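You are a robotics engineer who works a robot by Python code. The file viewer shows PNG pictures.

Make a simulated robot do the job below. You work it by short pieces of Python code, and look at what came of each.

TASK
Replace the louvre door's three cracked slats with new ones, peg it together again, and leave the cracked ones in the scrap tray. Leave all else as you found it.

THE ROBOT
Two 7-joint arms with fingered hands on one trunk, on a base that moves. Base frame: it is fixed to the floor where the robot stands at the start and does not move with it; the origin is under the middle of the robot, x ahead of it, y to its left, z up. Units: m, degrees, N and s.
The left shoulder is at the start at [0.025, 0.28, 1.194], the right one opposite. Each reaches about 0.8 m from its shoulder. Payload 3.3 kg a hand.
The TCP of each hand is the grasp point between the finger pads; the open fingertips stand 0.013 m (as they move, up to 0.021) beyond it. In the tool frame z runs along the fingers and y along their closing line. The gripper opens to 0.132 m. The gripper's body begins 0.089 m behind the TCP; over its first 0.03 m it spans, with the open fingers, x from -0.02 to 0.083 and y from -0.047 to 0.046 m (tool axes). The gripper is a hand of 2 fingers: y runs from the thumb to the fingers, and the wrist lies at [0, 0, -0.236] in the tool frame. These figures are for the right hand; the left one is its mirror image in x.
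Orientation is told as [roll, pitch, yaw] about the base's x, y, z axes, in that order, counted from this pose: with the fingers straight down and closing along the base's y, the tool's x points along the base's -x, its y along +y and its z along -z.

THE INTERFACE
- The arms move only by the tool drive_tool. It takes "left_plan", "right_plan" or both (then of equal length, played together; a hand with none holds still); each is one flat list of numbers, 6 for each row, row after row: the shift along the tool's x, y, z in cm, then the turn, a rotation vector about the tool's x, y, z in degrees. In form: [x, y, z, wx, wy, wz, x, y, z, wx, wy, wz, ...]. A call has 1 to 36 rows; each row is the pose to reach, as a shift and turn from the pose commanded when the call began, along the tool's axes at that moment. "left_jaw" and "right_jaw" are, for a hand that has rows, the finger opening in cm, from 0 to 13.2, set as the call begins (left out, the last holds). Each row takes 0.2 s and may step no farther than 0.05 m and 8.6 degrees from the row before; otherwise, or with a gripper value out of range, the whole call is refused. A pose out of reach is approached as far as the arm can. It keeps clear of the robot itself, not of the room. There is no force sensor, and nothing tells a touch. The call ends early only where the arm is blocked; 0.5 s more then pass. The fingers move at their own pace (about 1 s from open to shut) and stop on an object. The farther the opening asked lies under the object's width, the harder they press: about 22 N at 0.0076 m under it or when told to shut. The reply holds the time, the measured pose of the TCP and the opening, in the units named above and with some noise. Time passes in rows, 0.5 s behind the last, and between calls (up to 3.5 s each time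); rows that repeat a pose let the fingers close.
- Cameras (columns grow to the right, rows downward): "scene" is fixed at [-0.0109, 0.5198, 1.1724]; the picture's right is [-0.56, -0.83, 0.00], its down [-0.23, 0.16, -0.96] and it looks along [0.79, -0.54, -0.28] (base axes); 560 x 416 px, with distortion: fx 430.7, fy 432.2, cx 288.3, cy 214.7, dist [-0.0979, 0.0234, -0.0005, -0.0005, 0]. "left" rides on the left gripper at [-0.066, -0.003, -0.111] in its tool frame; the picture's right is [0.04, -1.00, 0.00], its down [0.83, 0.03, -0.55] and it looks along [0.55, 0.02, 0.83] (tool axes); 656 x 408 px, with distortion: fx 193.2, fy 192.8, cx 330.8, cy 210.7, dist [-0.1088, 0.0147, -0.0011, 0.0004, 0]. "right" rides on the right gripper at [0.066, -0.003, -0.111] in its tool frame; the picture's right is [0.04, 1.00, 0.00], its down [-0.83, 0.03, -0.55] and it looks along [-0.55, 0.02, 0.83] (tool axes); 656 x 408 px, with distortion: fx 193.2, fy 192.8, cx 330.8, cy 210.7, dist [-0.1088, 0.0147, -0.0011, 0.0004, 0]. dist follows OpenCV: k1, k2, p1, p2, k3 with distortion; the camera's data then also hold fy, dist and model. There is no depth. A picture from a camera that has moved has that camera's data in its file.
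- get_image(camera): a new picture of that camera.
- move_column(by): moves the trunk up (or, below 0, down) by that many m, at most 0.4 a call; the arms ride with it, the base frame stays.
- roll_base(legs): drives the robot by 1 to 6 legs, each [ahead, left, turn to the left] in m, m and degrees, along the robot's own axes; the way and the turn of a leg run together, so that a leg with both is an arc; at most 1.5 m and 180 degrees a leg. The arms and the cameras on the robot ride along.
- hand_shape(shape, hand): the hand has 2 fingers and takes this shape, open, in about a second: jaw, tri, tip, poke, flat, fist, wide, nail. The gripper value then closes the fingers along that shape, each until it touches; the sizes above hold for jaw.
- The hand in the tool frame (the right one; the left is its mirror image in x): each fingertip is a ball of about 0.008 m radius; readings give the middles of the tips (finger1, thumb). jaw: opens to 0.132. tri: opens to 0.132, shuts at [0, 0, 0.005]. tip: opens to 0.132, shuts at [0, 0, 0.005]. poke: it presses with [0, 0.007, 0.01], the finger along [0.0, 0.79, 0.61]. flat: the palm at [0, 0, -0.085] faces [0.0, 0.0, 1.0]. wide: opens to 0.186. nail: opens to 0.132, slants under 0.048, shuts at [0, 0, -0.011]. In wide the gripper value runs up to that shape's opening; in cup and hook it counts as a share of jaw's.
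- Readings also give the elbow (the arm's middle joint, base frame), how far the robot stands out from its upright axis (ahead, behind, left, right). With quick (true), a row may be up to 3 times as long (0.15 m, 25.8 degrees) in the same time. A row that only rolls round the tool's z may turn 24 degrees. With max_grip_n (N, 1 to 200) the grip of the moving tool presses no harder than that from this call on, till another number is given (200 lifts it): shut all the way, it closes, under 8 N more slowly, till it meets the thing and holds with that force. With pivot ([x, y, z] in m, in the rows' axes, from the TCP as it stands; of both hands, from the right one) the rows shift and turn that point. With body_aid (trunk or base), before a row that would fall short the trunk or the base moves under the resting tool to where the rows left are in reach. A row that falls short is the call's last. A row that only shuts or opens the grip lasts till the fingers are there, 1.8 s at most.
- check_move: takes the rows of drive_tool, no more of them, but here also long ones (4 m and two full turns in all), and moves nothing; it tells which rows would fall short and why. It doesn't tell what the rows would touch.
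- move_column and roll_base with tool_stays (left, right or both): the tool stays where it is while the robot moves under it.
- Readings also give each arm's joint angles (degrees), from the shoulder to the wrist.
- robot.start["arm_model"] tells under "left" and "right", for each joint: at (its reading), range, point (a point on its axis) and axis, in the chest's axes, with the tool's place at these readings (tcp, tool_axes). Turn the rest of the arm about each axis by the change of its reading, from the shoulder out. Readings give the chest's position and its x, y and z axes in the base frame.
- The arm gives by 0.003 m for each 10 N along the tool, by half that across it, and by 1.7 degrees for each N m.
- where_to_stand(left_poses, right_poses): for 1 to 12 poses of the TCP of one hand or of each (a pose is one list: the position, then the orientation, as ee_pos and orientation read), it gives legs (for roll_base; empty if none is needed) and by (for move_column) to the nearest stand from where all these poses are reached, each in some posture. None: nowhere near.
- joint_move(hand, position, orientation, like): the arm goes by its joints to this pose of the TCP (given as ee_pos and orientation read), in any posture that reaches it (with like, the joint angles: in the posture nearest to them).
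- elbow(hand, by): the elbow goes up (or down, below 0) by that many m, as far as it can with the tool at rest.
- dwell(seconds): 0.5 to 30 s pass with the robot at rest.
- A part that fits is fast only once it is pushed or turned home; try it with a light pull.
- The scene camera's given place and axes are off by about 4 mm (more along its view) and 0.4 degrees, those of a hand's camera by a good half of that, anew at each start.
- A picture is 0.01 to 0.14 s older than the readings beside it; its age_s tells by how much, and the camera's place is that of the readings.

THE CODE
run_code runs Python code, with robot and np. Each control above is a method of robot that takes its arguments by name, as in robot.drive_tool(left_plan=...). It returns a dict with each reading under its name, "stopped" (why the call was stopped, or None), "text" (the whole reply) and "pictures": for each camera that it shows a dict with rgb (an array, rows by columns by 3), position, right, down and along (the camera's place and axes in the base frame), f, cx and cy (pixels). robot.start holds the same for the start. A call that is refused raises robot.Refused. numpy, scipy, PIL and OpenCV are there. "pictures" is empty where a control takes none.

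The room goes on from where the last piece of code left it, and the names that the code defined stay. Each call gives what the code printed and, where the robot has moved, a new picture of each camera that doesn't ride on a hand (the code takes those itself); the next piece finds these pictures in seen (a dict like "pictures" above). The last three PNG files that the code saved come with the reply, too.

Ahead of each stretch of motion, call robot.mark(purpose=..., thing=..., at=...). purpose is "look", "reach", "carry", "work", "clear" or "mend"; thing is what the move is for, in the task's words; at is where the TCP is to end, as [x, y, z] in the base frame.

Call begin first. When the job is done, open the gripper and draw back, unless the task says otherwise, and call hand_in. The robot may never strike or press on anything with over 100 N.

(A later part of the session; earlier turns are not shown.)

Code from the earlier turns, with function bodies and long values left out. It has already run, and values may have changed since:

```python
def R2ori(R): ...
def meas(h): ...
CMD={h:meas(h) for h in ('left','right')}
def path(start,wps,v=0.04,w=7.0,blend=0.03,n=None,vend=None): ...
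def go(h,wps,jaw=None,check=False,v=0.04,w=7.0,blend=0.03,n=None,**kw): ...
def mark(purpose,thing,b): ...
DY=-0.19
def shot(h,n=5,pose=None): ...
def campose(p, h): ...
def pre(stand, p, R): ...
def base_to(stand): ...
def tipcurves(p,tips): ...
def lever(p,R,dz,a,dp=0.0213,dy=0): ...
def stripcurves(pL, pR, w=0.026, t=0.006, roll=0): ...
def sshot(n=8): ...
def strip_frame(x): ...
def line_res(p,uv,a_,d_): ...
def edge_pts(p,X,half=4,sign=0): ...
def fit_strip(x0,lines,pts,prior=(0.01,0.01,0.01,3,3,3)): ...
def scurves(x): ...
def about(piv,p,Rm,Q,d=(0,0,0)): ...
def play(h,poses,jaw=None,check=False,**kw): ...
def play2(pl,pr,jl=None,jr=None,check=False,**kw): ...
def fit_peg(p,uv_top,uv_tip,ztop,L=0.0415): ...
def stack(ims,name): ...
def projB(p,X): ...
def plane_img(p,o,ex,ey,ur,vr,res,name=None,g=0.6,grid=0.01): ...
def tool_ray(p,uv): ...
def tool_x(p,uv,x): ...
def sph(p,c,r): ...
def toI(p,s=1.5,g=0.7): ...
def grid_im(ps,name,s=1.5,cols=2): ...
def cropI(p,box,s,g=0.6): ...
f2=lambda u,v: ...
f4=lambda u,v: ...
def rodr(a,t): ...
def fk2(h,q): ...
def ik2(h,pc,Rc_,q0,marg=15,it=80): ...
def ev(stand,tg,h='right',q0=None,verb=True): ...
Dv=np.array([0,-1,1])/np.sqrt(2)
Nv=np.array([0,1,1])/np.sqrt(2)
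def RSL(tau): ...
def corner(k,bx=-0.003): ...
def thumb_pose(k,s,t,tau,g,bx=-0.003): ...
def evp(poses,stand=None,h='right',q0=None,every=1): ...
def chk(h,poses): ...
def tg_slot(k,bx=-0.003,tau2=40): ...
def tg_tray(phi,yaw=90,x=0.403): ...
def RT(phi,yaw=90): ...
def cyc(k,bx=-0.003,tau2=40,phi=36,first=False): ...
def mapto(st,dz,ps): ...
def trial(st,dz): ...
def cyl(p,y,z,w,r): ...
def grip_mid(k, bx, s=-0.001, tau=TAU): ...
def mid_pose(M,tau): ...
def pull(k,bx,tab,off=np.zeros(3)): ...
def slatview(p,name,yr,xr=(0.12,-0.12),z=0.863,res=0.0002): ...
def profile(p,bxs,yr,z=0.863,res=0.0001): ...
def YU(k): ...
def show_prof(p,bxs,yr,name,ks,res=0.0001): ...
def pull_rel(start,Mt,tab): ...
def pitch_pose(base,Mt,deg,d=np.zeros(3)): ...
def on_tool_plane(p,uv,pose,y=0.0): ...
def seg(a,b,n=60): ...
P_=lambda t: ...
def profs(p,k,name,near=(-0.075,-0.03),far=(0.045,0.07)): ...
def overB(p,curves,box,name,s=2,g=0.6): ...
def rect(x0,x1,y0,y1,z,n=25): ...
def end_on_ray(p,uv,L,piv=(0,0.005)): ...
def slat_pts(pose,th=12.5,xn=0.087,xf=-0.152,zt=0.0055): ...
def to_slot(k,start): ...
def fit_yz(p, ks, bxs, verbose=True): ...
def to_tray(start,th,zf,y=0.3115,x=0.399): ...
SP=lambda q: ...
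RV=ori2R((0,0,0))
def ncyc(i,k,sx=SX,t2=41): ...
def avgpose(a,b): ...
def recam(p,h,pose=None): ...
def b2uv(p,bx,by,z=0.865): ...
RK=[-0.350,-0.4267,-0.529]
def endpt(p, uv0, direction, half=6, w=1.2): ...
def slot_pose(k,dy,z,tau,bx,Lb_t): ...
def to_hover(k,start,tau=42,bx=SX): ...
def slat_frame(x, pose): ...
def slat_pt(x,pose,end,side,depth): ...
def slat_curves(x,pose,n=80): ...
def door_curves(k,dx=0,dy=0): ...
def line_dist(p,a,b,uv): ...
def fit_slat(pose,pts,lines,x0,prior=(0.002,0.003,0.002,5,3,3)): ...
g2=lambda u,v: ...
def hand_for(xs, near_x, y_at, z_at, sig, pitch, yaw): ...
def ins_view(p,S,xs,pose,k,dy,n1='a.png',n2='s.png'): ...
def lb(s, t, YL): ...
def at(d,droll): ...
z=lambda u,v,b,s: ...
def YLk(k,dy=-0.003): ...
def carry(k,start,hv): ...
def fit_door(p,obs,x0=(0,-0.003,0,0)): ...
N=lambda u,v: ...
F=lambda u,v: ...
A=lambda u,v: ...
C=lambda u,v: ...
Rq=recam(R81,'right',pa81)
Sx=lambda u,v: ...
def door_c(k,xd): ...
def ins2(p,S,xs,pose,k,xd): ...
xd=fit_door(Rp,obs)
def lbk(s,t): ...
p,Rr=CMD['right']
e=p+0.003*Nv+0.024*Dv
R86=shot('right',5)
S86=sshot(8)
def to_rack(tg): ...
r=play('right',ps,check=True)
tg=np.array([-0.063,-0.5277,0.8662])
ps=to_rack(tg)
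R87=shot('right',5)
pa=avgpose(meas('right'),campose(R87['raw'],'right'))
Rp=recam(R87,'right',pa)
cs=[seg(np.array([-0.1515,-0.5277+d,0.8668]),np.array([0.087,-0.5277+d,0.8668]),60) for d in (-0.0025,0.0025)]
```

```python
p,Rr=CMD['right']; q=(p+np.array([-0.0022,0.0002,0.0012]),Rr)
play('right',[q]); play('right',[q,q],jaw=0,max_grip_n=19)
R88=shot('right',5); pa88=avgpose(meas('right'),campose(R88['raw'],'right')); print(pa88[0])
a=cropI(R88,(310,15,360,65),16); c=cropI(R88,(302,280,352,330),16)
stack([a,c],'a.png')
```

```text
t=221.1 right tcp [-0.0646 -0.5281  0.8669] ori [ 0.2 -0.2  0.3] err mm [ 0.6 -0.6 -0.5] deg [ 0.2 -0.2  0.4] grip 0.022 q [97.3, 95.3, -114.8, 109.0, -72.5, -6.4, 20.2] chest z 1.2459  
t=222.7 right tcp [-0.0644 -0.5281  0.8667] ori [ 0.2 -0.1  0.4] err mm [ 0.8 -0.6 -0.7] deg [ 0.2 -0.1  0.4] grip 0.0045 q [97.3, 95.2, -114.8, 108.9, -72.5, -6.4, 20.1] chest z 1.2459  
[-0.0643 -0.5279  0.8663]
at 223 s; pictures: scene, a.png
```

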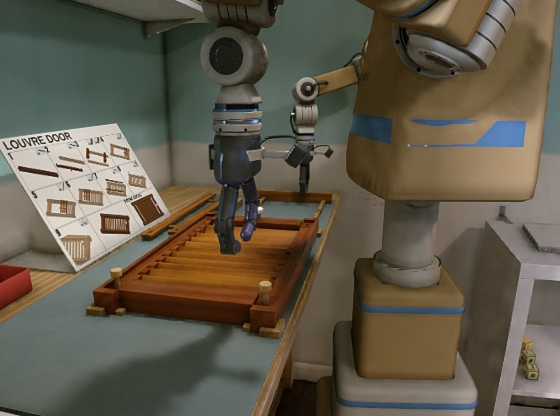

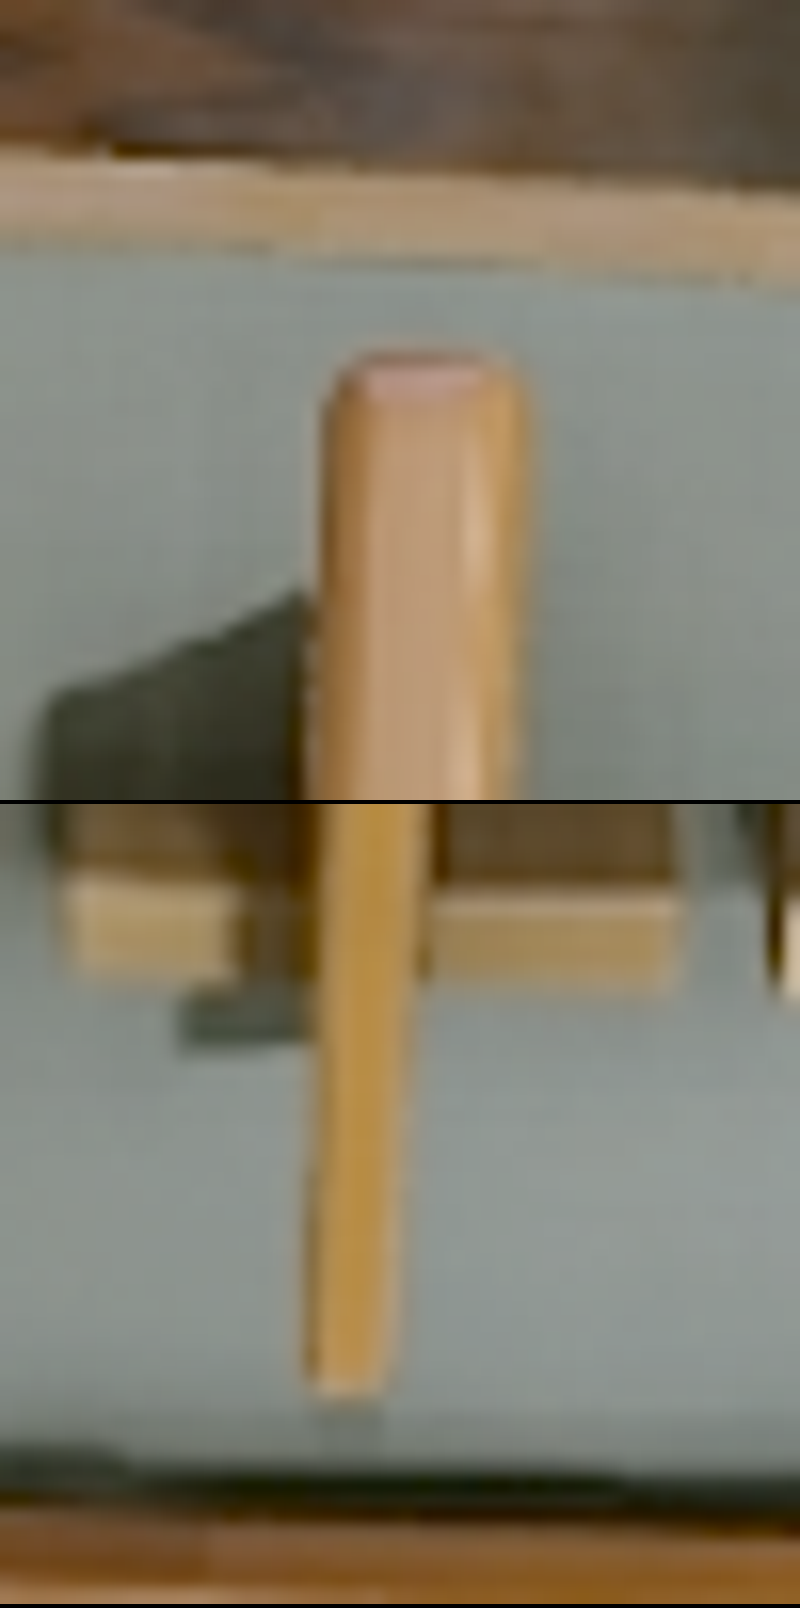

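```python
Rq=recam(R88,'right',pa88); A=lambda u,v:np.array(z(u,v,(310,15),16))
x88=fit_slat(pa88,[(Rq,(0,0,0),A(432,352),1),(Rq,(1,0,0),C(349,1400),1)],[(Rq,(0,0),A(418,790),1),(Rq,(0,0),C(374,820),1)],np.array([0.086,0.001,-0.001,0,0,0.5]),prior=(0.003,0.003,0.003,0.5,0.2,2))
xs=x88.copy(); xs[4]+=1.0; xs[5]=0.05
NX=-0.1225
hv=hand_for(xs,NX,YLk(10)+0.002,0.8725,37,0,-0.3); print(hv[0],R2ori(hv[1]))
p0=CMD['right'][0]
wps=[(np.array([p0[0],p0[1],0.91]),CMD['right'][1]),(np.array([p0[0]+0.005,p0[1]+0.03,0.935]),None),(np.array([hv[0][0]-0.002,-0.25,0.942]),RSL(22)),(np.array([hv[0][0]-0.002,-0.168,0.942]),RSL(32)),(hv[0]+np.array([-0.001,-0.003,0.018]),hv[1]),hv]
ps=path(CMD['right'],wps,v=0.042,w=7.8,blend=0.02)
for q in ps: print(np.round(q[0],3),np.round(slat_pt(xs,q,0.5,-1,1),3))
r=play('right',ps,check=True); print(r['text'][:300])
```

```text
x [87.4 -0.3 -2.1] [-0.   -0.01  0.43] res [ 0.2  0.  -0.  -0.  -0.3  0.1]
[-0.0352 -0.1492  0.8988] [37.0036 -0.8231 -0.8577]
[-0.065 -0.528  0.888] [-0.034 -0.53   0.856]
[-0.063 -0.517  0.919] [-0.032 -0.519  0.887]
[-0.059 -0.483  0.935] [-0.028 -0.485  0.904]
[-0.055 -0.442  0.937] [-0.024 -0.442  0.905]
[-0.051 -0.402  0.938] [-0.02  -0.4    0.906]
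[-0.048 -0.362  0.939] [-0.016 -0.358  0.908]
[-0.044 -0.322  0.94 ] [-0.013 -0.316  0.909]
[-0.04  -0.281  0.941] [-0.009 -0.274  0.911]
[-0.037 -0.241  0.942] [-0.006 -0.232  0.912]
[-0.037 -0.201  0.942] [-0.006 -0.189  0.913]
[-0.037 -0.164  0.934] [-0.005 -0.149  0.906]
[-0.036 -0.151  0.91 ] [-0.004 -0.135  0.884]
[-0.035 -0.149  0.899] [-0.003 -0.133  0.872]
check: every row is in reach
right fingertips at the last pose, as now bent (base frame): [[0.798, 0.037, 0.899], [0.808, 0.027, 0.89]]
every row is in reach
right fingertips at the last pose, as now bent (base frame): [[0.798, 0.037, 0.899], [0.808, 0.027, 0.89]]
at 223 s; pictures: scene
```

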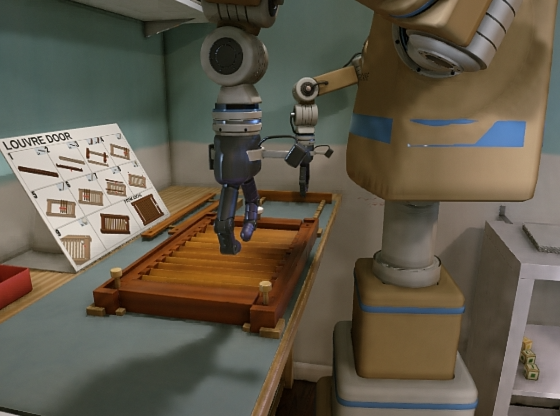

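```python
mark('carry','new slat',hv[0]); play('right',ps)
R89=shot('right',6); S89=sshot(10); pa=avgpose(meas('right'),campose(R89['raw'],'right')); Rp=recam(R89,'right',pa); print(pa[0],R2ori(pa[1]))
def ins2(p,S,xs,pose,k,xd):
    cs=slat_curves(xs,pose,40)+door_c(k,xd)
    stack([overB(p,cs,(260,5,400,75),None,12),overB(p,cs,(260,255,400,330),None,12)],'a.png')
    if S is not None:
        uv=projB(S,[(0.12,YU(k),0.88),(-0.125,YU(k),0.87)]); b=(int(uv[0,0])-20,int(uv[0,1])-25,int(uv[1,0])+20,int(uv[1,1])+20); print(b)
        overB(S,cs,b,'s.png',11)
    for e in (0,1): print('end',e,[np.round(slat_pt(xs,pose,e,s_,1),4) for s_ in (-1,1)])
ins2(Rp,S89,xs,pa,10,xd); cropI(R89,(0,0,656,408),2).save('b.png')
```

```text
t=227.5 right tcp [-0.0354 -0.1491  0.8973] ori [37.2 -0.9 -0.8] err mm [-0.2  0.2 -1.5] deg [ 0.2 -0.1  0. ] grip 0.0045 q [73.5, 63.0, -97.7, 128.9, -40.7, -7.0, 63.3] chest z 1.2446  
[-0.0353 -0.1487  0.8979] [37.1901 -0.9122 -0.8511]
(176, 195, 320, 251)
end 0 [array([-0.1226, -0.1318,  0.8715]), array([-0.1226, -0.1278,  0.8745])]
end 1 [array([ 0.1159, -0.133 ,  0.8719]), array([ 0.1159, -0.129 ,  0.8749])]
at 228 s; pictures: scene, a.png, s.png, b.png
```

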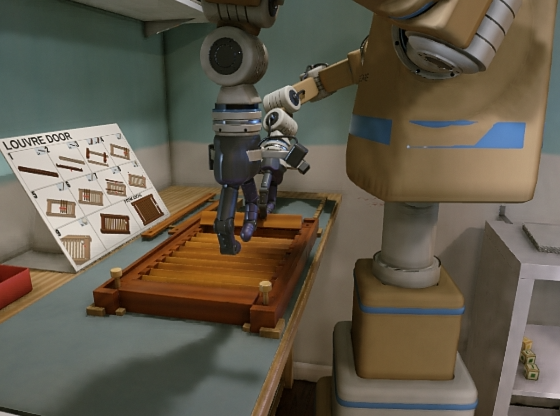

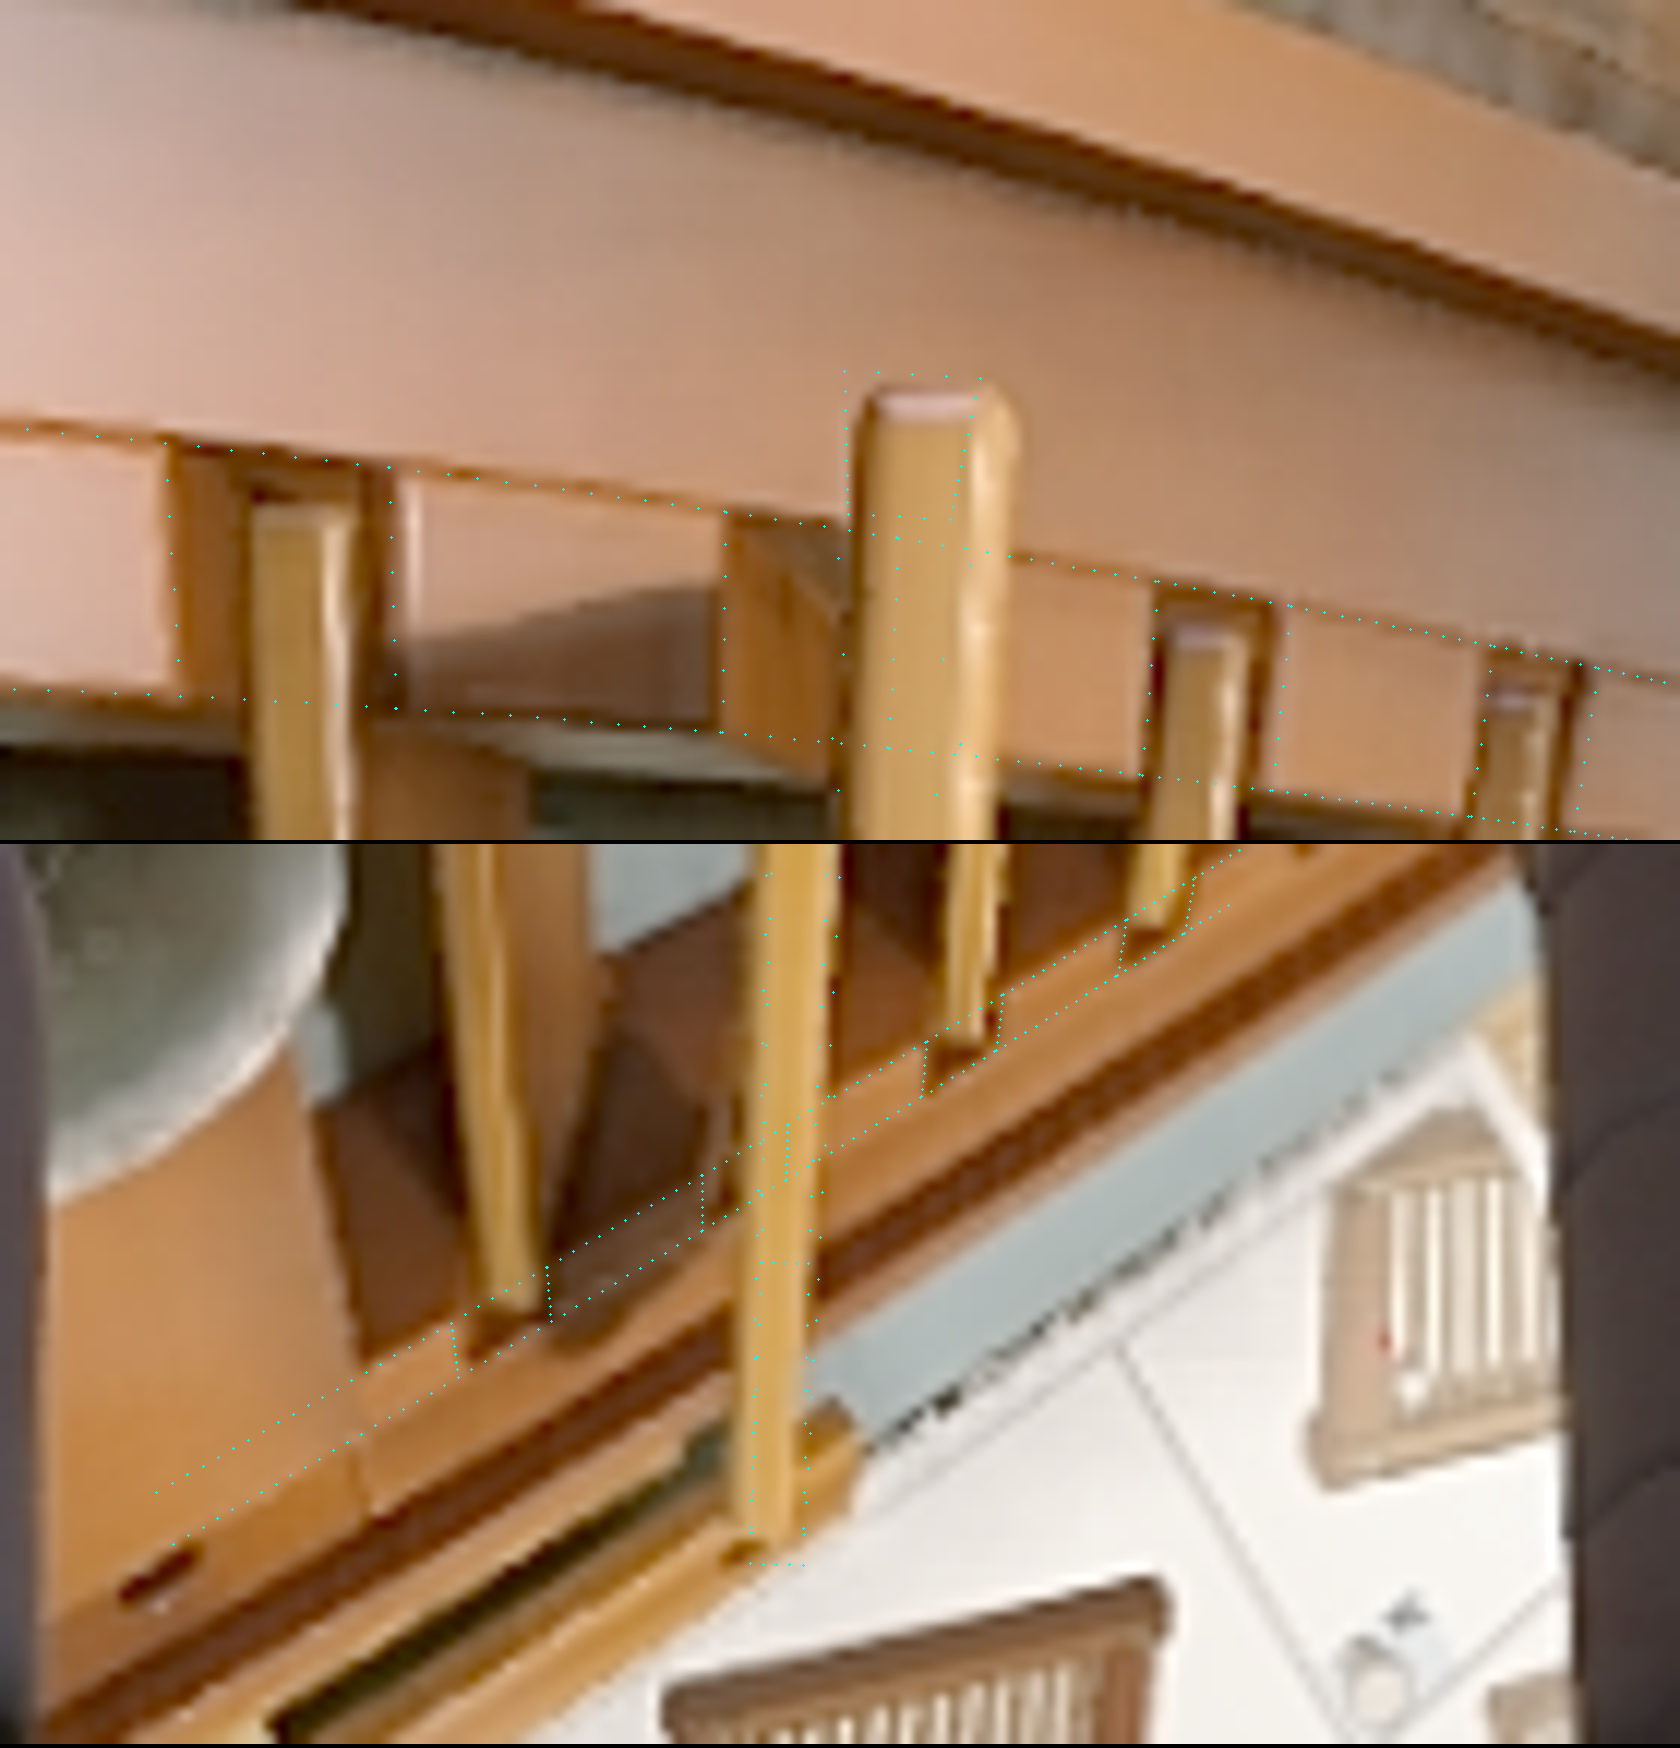

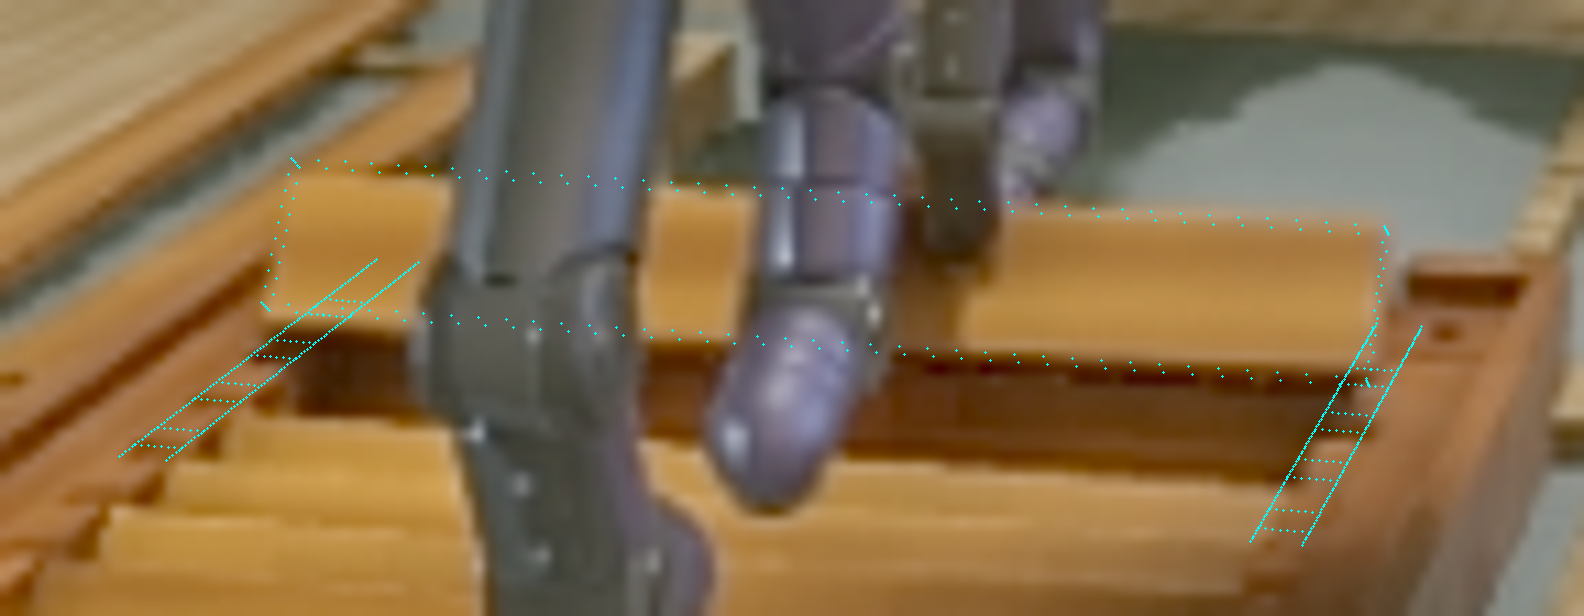

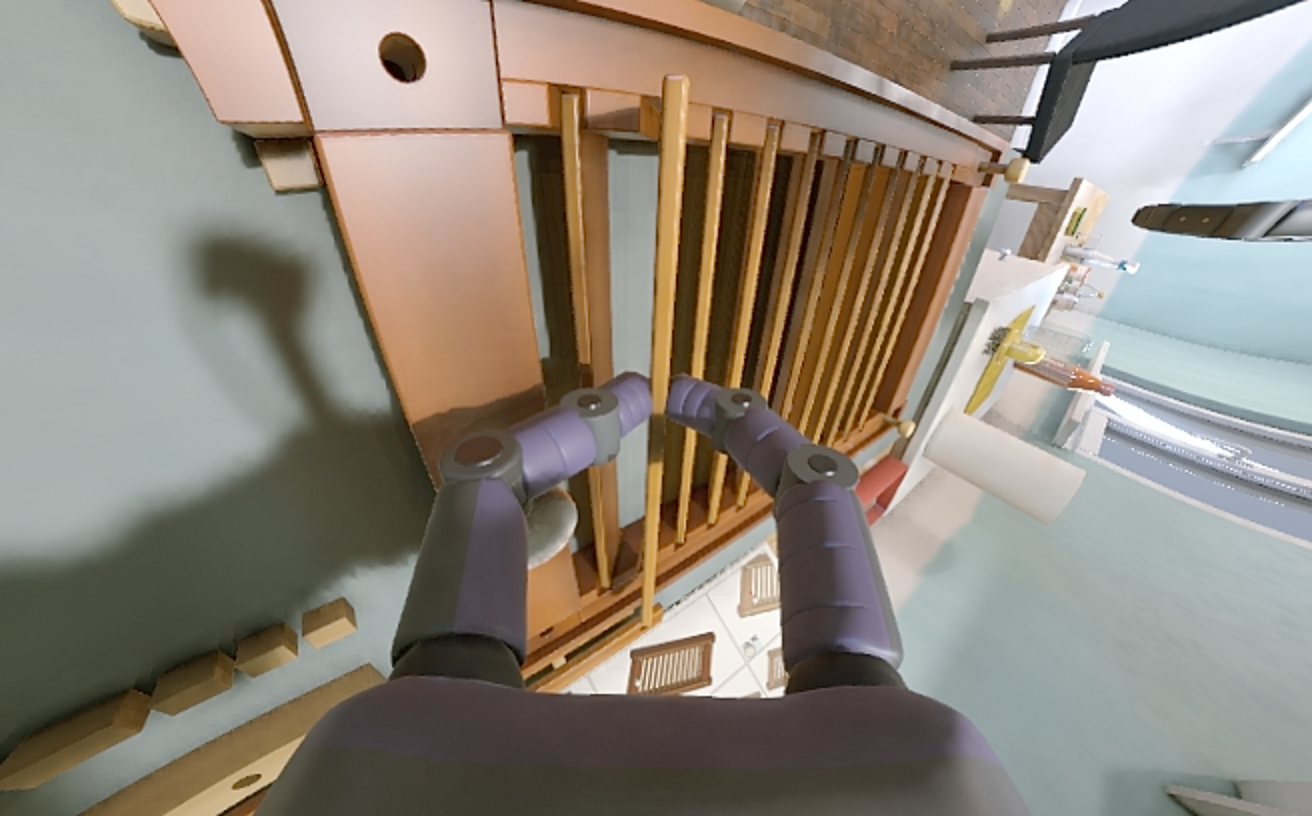

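```python
obs=[(11,'l',-0.1232,N(167,437),1),(11,'l',-0.1132,N(178,690),1),(11,'u',-0.1232,N(400,470),1),(11,'u',-0.1132,N(408,710),1),(10,'l',-0.1232,N(725,512),1),(10,'l',-0.1132,N(720,732),1),
 (9,'l',-0.1232,N(1153,582),1),(9,'l',-0.1132,N(1135,775),1),(9,'u',-0.1232,N(1288,603),1),(9,'u',-0.1132,N(1265,790),1),(8,'l',-0.1232,N(1487,645),1),(8,'u',-0.1232,N(1595,665),1),
 (11,'l',0.1168,F(465,1368),0.7),(9,'l',0.1168,F(924,1095),0.7),(8,'l',0.1168,F(1122,970),0.7)]
xd=fit_door(Rp,obs)
Sx=lambda u,v:np.array(z(u,v,(176,195),11))
x89=fit_slat(pa,[(Rp,(0,0,0),N(940,387),1),(Rp,(1,0,0),F(759,1540),1),(S89,(0,-1,1),Sx(1368,372),0.4),(S89,(1,-1,1),Sx(264,324),0.4),(S89,(1,1,0),Sx(294,172),0.4),(S89,(0,1,0),Sx(1390,220),0.4)],
   [(Rp,(0,0),N(922,830),1),(Rp,(0,0),F(797,860),1)],x88,prior=(0.001,0.002,0.0007,1.5,3,3))
for e in (0,1): print([np.round(slat_pt(x89,pa,e,s_,1),4) for s_ in (-1,1)])
YL=YU(10)-0.00854+xd[1]; FZ=0.8645+xd[2]; NX=-0.1232+xd[0]+0.0009; YAW=DY+xd[3]
print(YL,FZ,NX,YAW)
t1=hand_for(x89,NX,YL+0.0017,FZ+0.0016,37.5,0,YAW); print(np.round((t1[0]-pa[0])*1000,1),R2ori(t1[1]))
```

```text
door [ 0.02 -2.22 -0.74] -0.02 res [ 0.1  0.5  0.5  0.3 -0.8 -0.2 -0.8 -0.3  0.1 -0.   0.2 -0.1  0.2 -0.1  0.4 -0.2  0.   0.2  0.4 -0.1  0.2  0.  -0.1  0.2 -0.2 -0.1 -0.  -0.4 -0.2 -0.2 -0.2]
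x [86.8 -0.1 -2.1] [-0.22  1.96  0.72] res [ 0.3 -0.   0.1  0.   0.   0.2  0.2  0.  -0.2  0.  -0.3 -0.1 -0.3 -0. ]
[array([-0.1226, -0.1316,  0.8734]), array([-0.1225, -0.1277,  0.8764])]
[array([ 0.1159, -0.1326,  0.8689]), array([ 0.116 , -0.1287,  0.8719])]
-0.13425554166485068 0.8637570585252585 -0.12228303382053199 -0.20659302194505844
[-0.2 -0.5 -6.4] [37.2809 -1.9974 -0.8196]
at 228 s; pictures: none, as the robot has not moved
```

```python
xs=x89; CMD['right']=pa
mark('carry','new slat',t1[0]+np.array([0,0.008,-0.009]))
go('right',[t1],n=3)
R90=shot('right',6); S90=sshot(8); pa=avgpose(meas('right'),campose(R90['raw'],'right')); Rp=recam(R90,'right',pa); print(pa[0],R2ori(pa[1]))
ins2(Rp,S90,xs,pa,10,xd)
```

```text
t=228.3 right tcp [-0.0347 -0.1505  0.8908] ori [37.4 -1.7 -0.7] err mm [ 0.8 -1.3 -0.7] deg [0.1 0.3 0.1] grip 0.0045 q [72.0, 63.3, -98.0, 128.4, -39.1, -7.9, 60.9] chest z 1.2446  
[-0.0346 -0.15    0.8915] [37.378  -1.7194 -0.8199]
(176, 195, 320, 251)
end 0 [array([-0.1215, -0.1329,  0.8658]), array([-0.1215, -0.1289,  0.8689])]
end 1 [array([ 0.1169, -0.1337,  0.8646]), array([ 0.117 , -0.1298,  0.8677])]
at 228 s; pictures: scene, a.png, s.png
```

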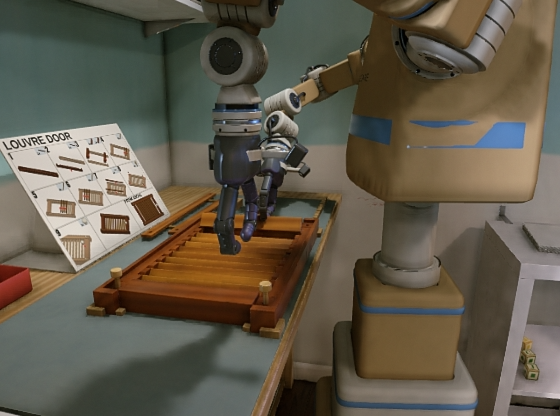

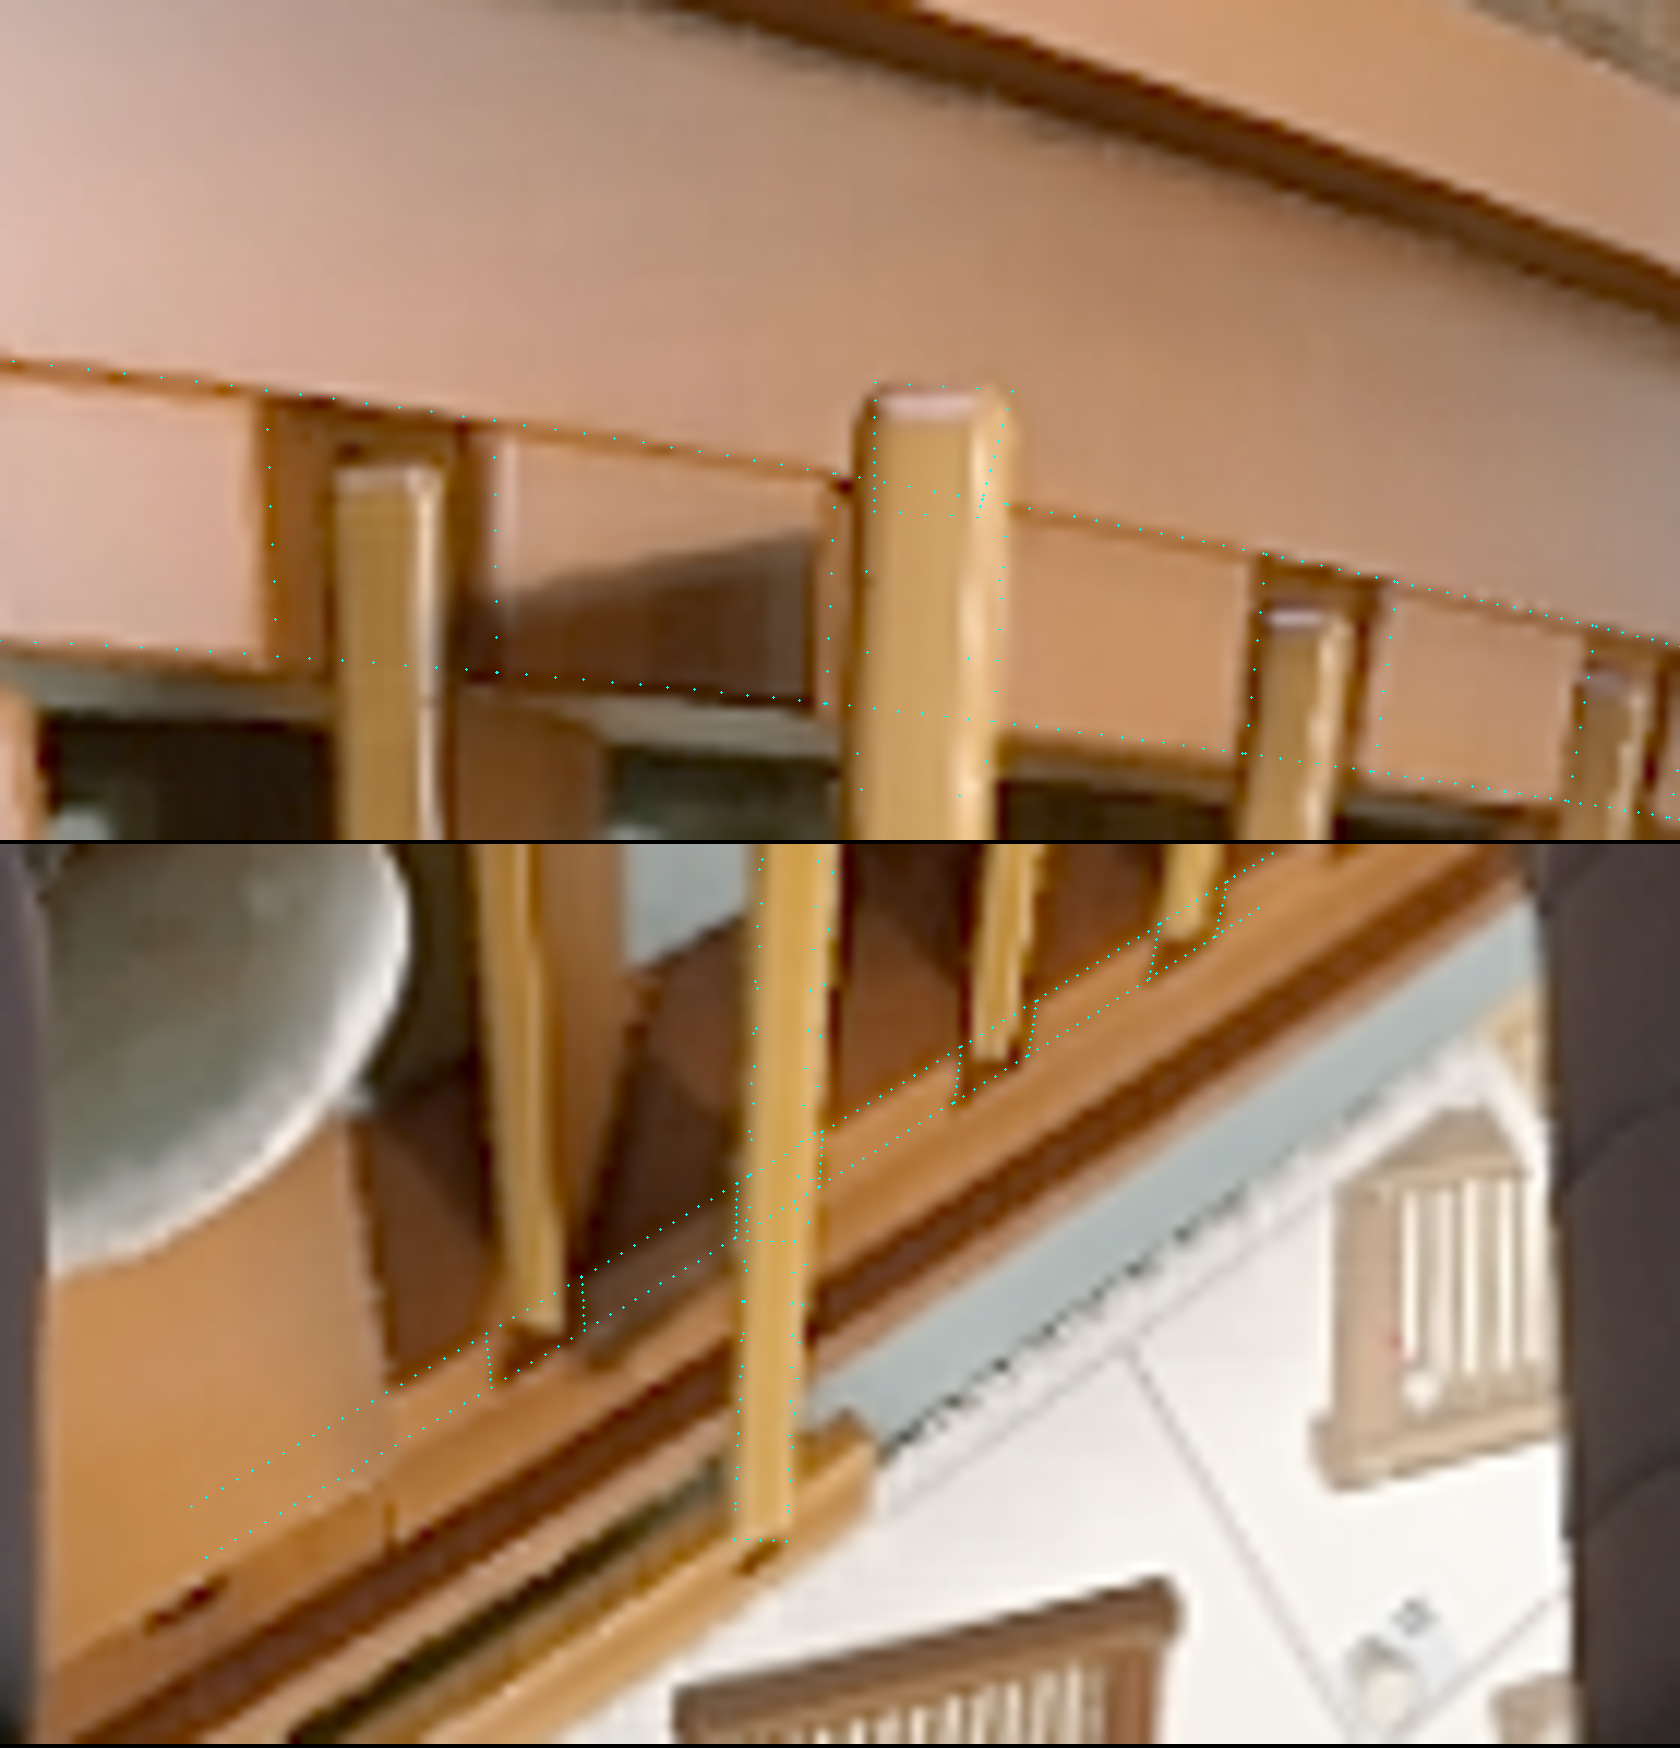

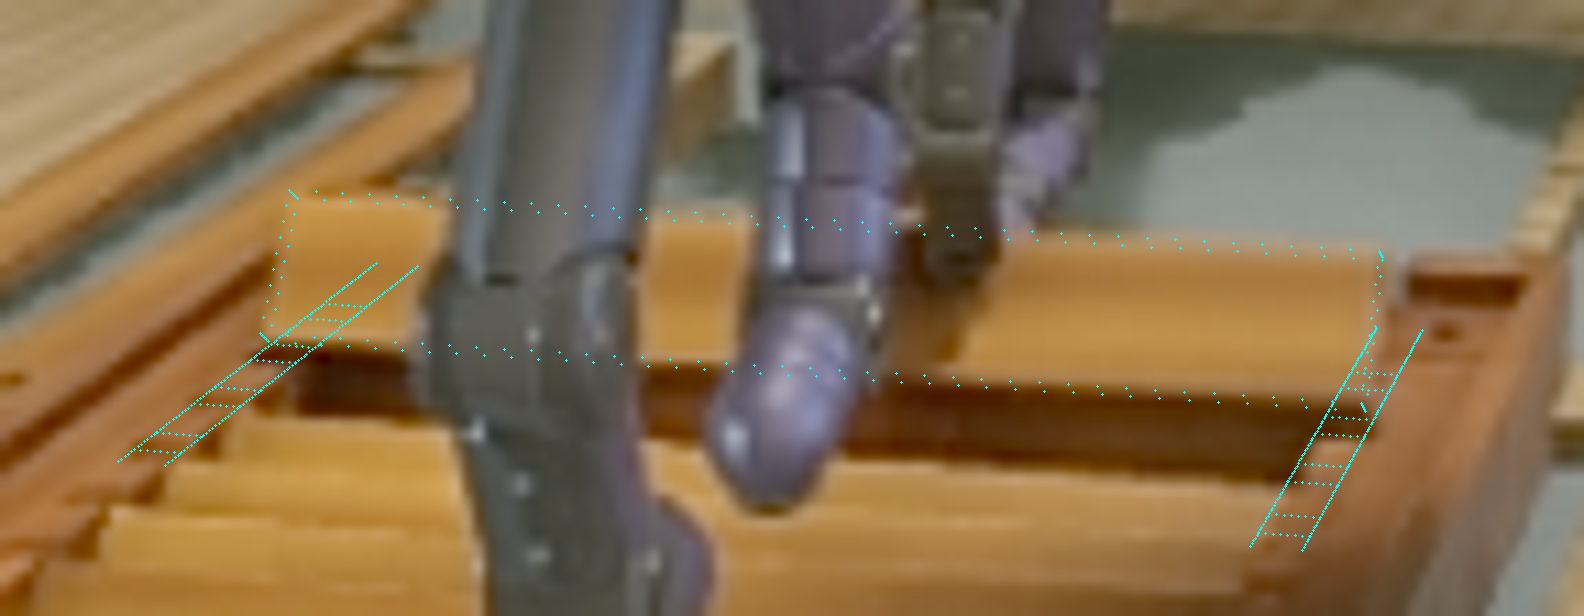

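```python
Rr=CMD['right'][1]; CMD['right']=(pa[0],Rr); p=pa[0]
ps=[(p+np.array([-0.0006,0.0003,-0.0018]),Rr),(p+np.array([-0.0006,0.0015,-0.0040]),Rr),(p+np.array([-0.0006,0.0029,-0.0054]),Rr)]
play('right',ps)
R91=shot('right',6); S91=sshot(8); pa=avgpose(meas('right'),campose(R91['raw'],'right')); Rp=recam(R91,'right',pa); print(pa[0],R2ori(pa[1]))
ins2(Rp,S91,xs,pa,10,xd)
```

```text
t=229.2 right tcp [-0.0359 -0.1472  0.8858] ori [37.4 -1.9 -0.7] err mm [-0.6 -0.1 -0.3] deg [0.1 0.1 0.1] grip 0.0045 q [70.9, 62.4, -98.3, 127.7, -38.2, -8.8, 60.2] chest z 1.2446  
[-0.0357 -0.1469  0.886 ] [37.4292 -1.8509 -0.8097]
(176, 195, 320, 251)
end 0 [array([-0.1225, -0.1298,  0.8601]), array([-0.1225, -0.1258,  0.8632])]
end 1 [array([ 0.116 , -0.1306,  0.8595]), array([ 0.116 , -0.1266,  0.8626])]
at 229 s; pictures: scene, a.png, s.png
```

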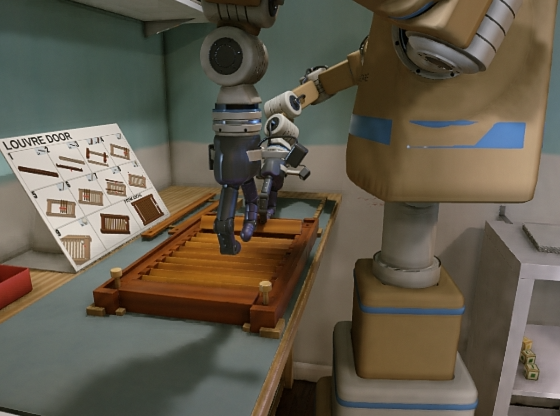

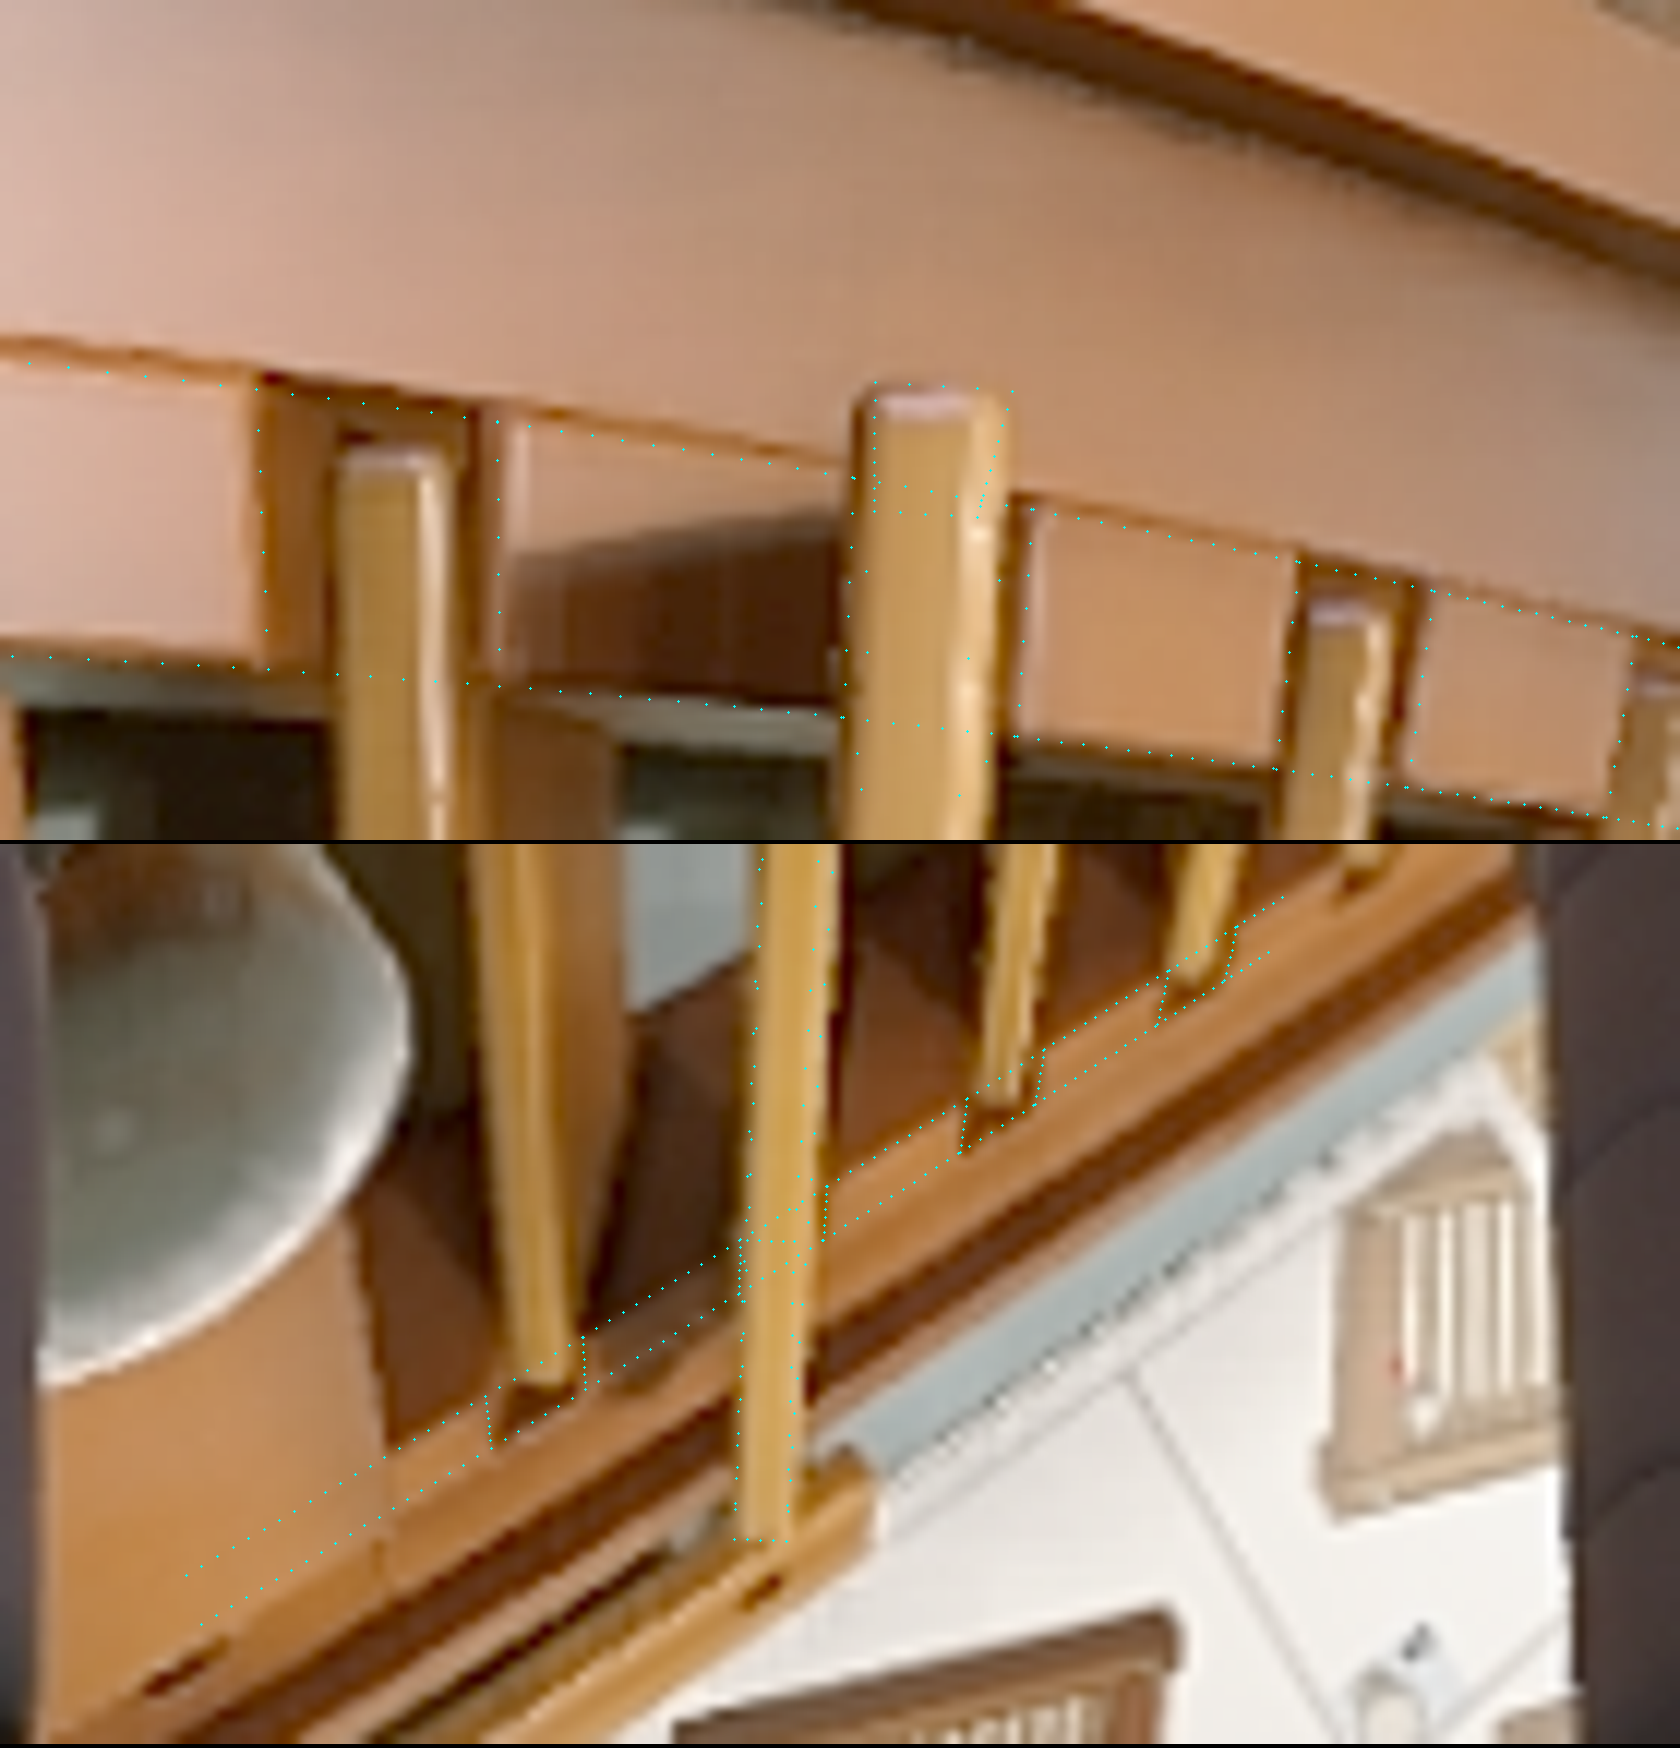

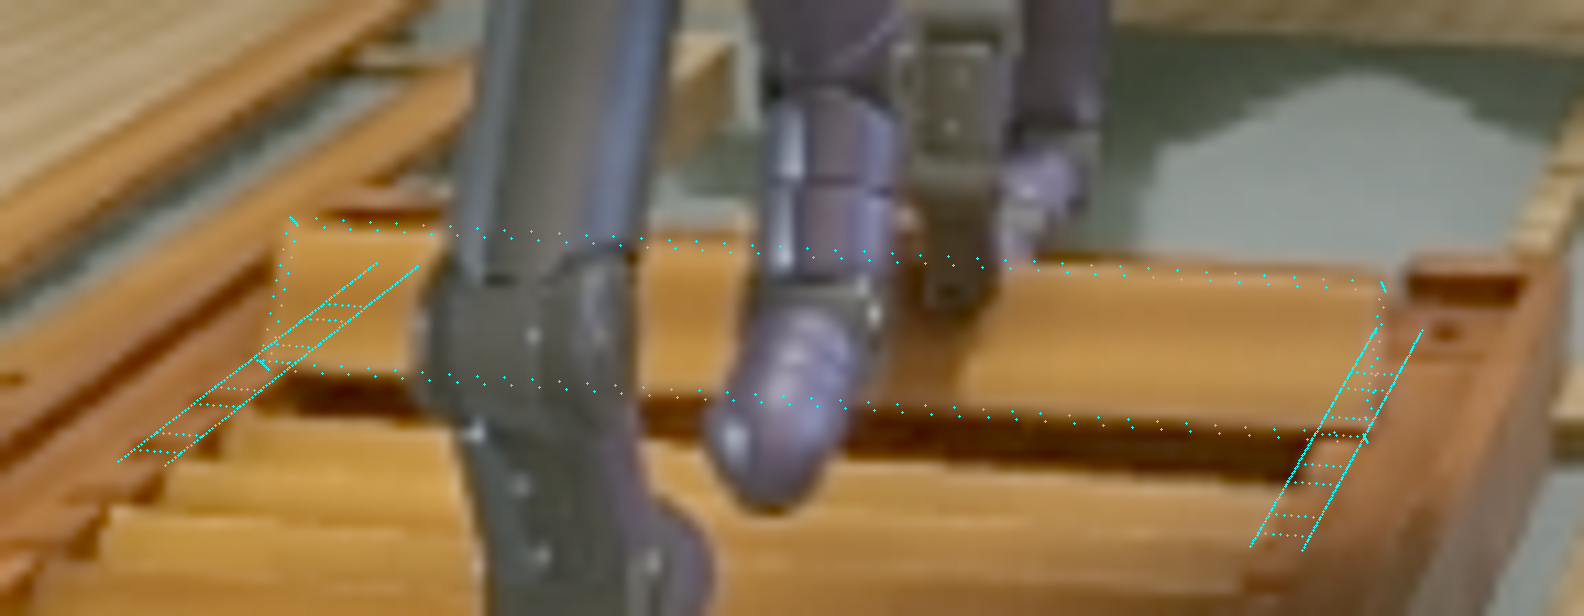

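```python
p,Rr=CMD['right']
mark('work','new slat',p-0.0062*Dv)
play('right',[(p-0.003*Dv-0.0003*Nv,Rr),(p-0.0062*Dv-0.0004*Nv,Rr)])
R92=shot('right',5); S92=sshot(8); pa=avgpose(meas('right'),campose(R92['raw'],'right')); Rp=recam(R92,'right',pa); print(pa[0],R2ori(pa[1]))
ins2(Rp,S92,xs,pa,10,xd)
```

```text
t=230.0 right tcp [-0.0363 -0.1441  0.8795] ori [37.4 -1.9 -0.7] err mm [-1.1 -1.1 -1.9] deg [0.1 0.1 0.1] grip 0.0045 q [70.1, 61.6, -98.4, 127.2, -37.5, -9.6, 59.8] chest z 1.2446  
[-0.0368 -0.1438  0.8803] [37.4391 -1.8721 -0.8036]
(176, 195, 320, 251)
end 0 [array([-0.1237, -0.1267,  0.8544]), array([-0.1237, -0.1228,  0.8574])]
end 1 [array([ 0.1148, -0.1275,  0.8539]), array([ 0.1148, -0.1235,  0.8569])]
at 230 s; pictures: scene, a.png, s.png
```

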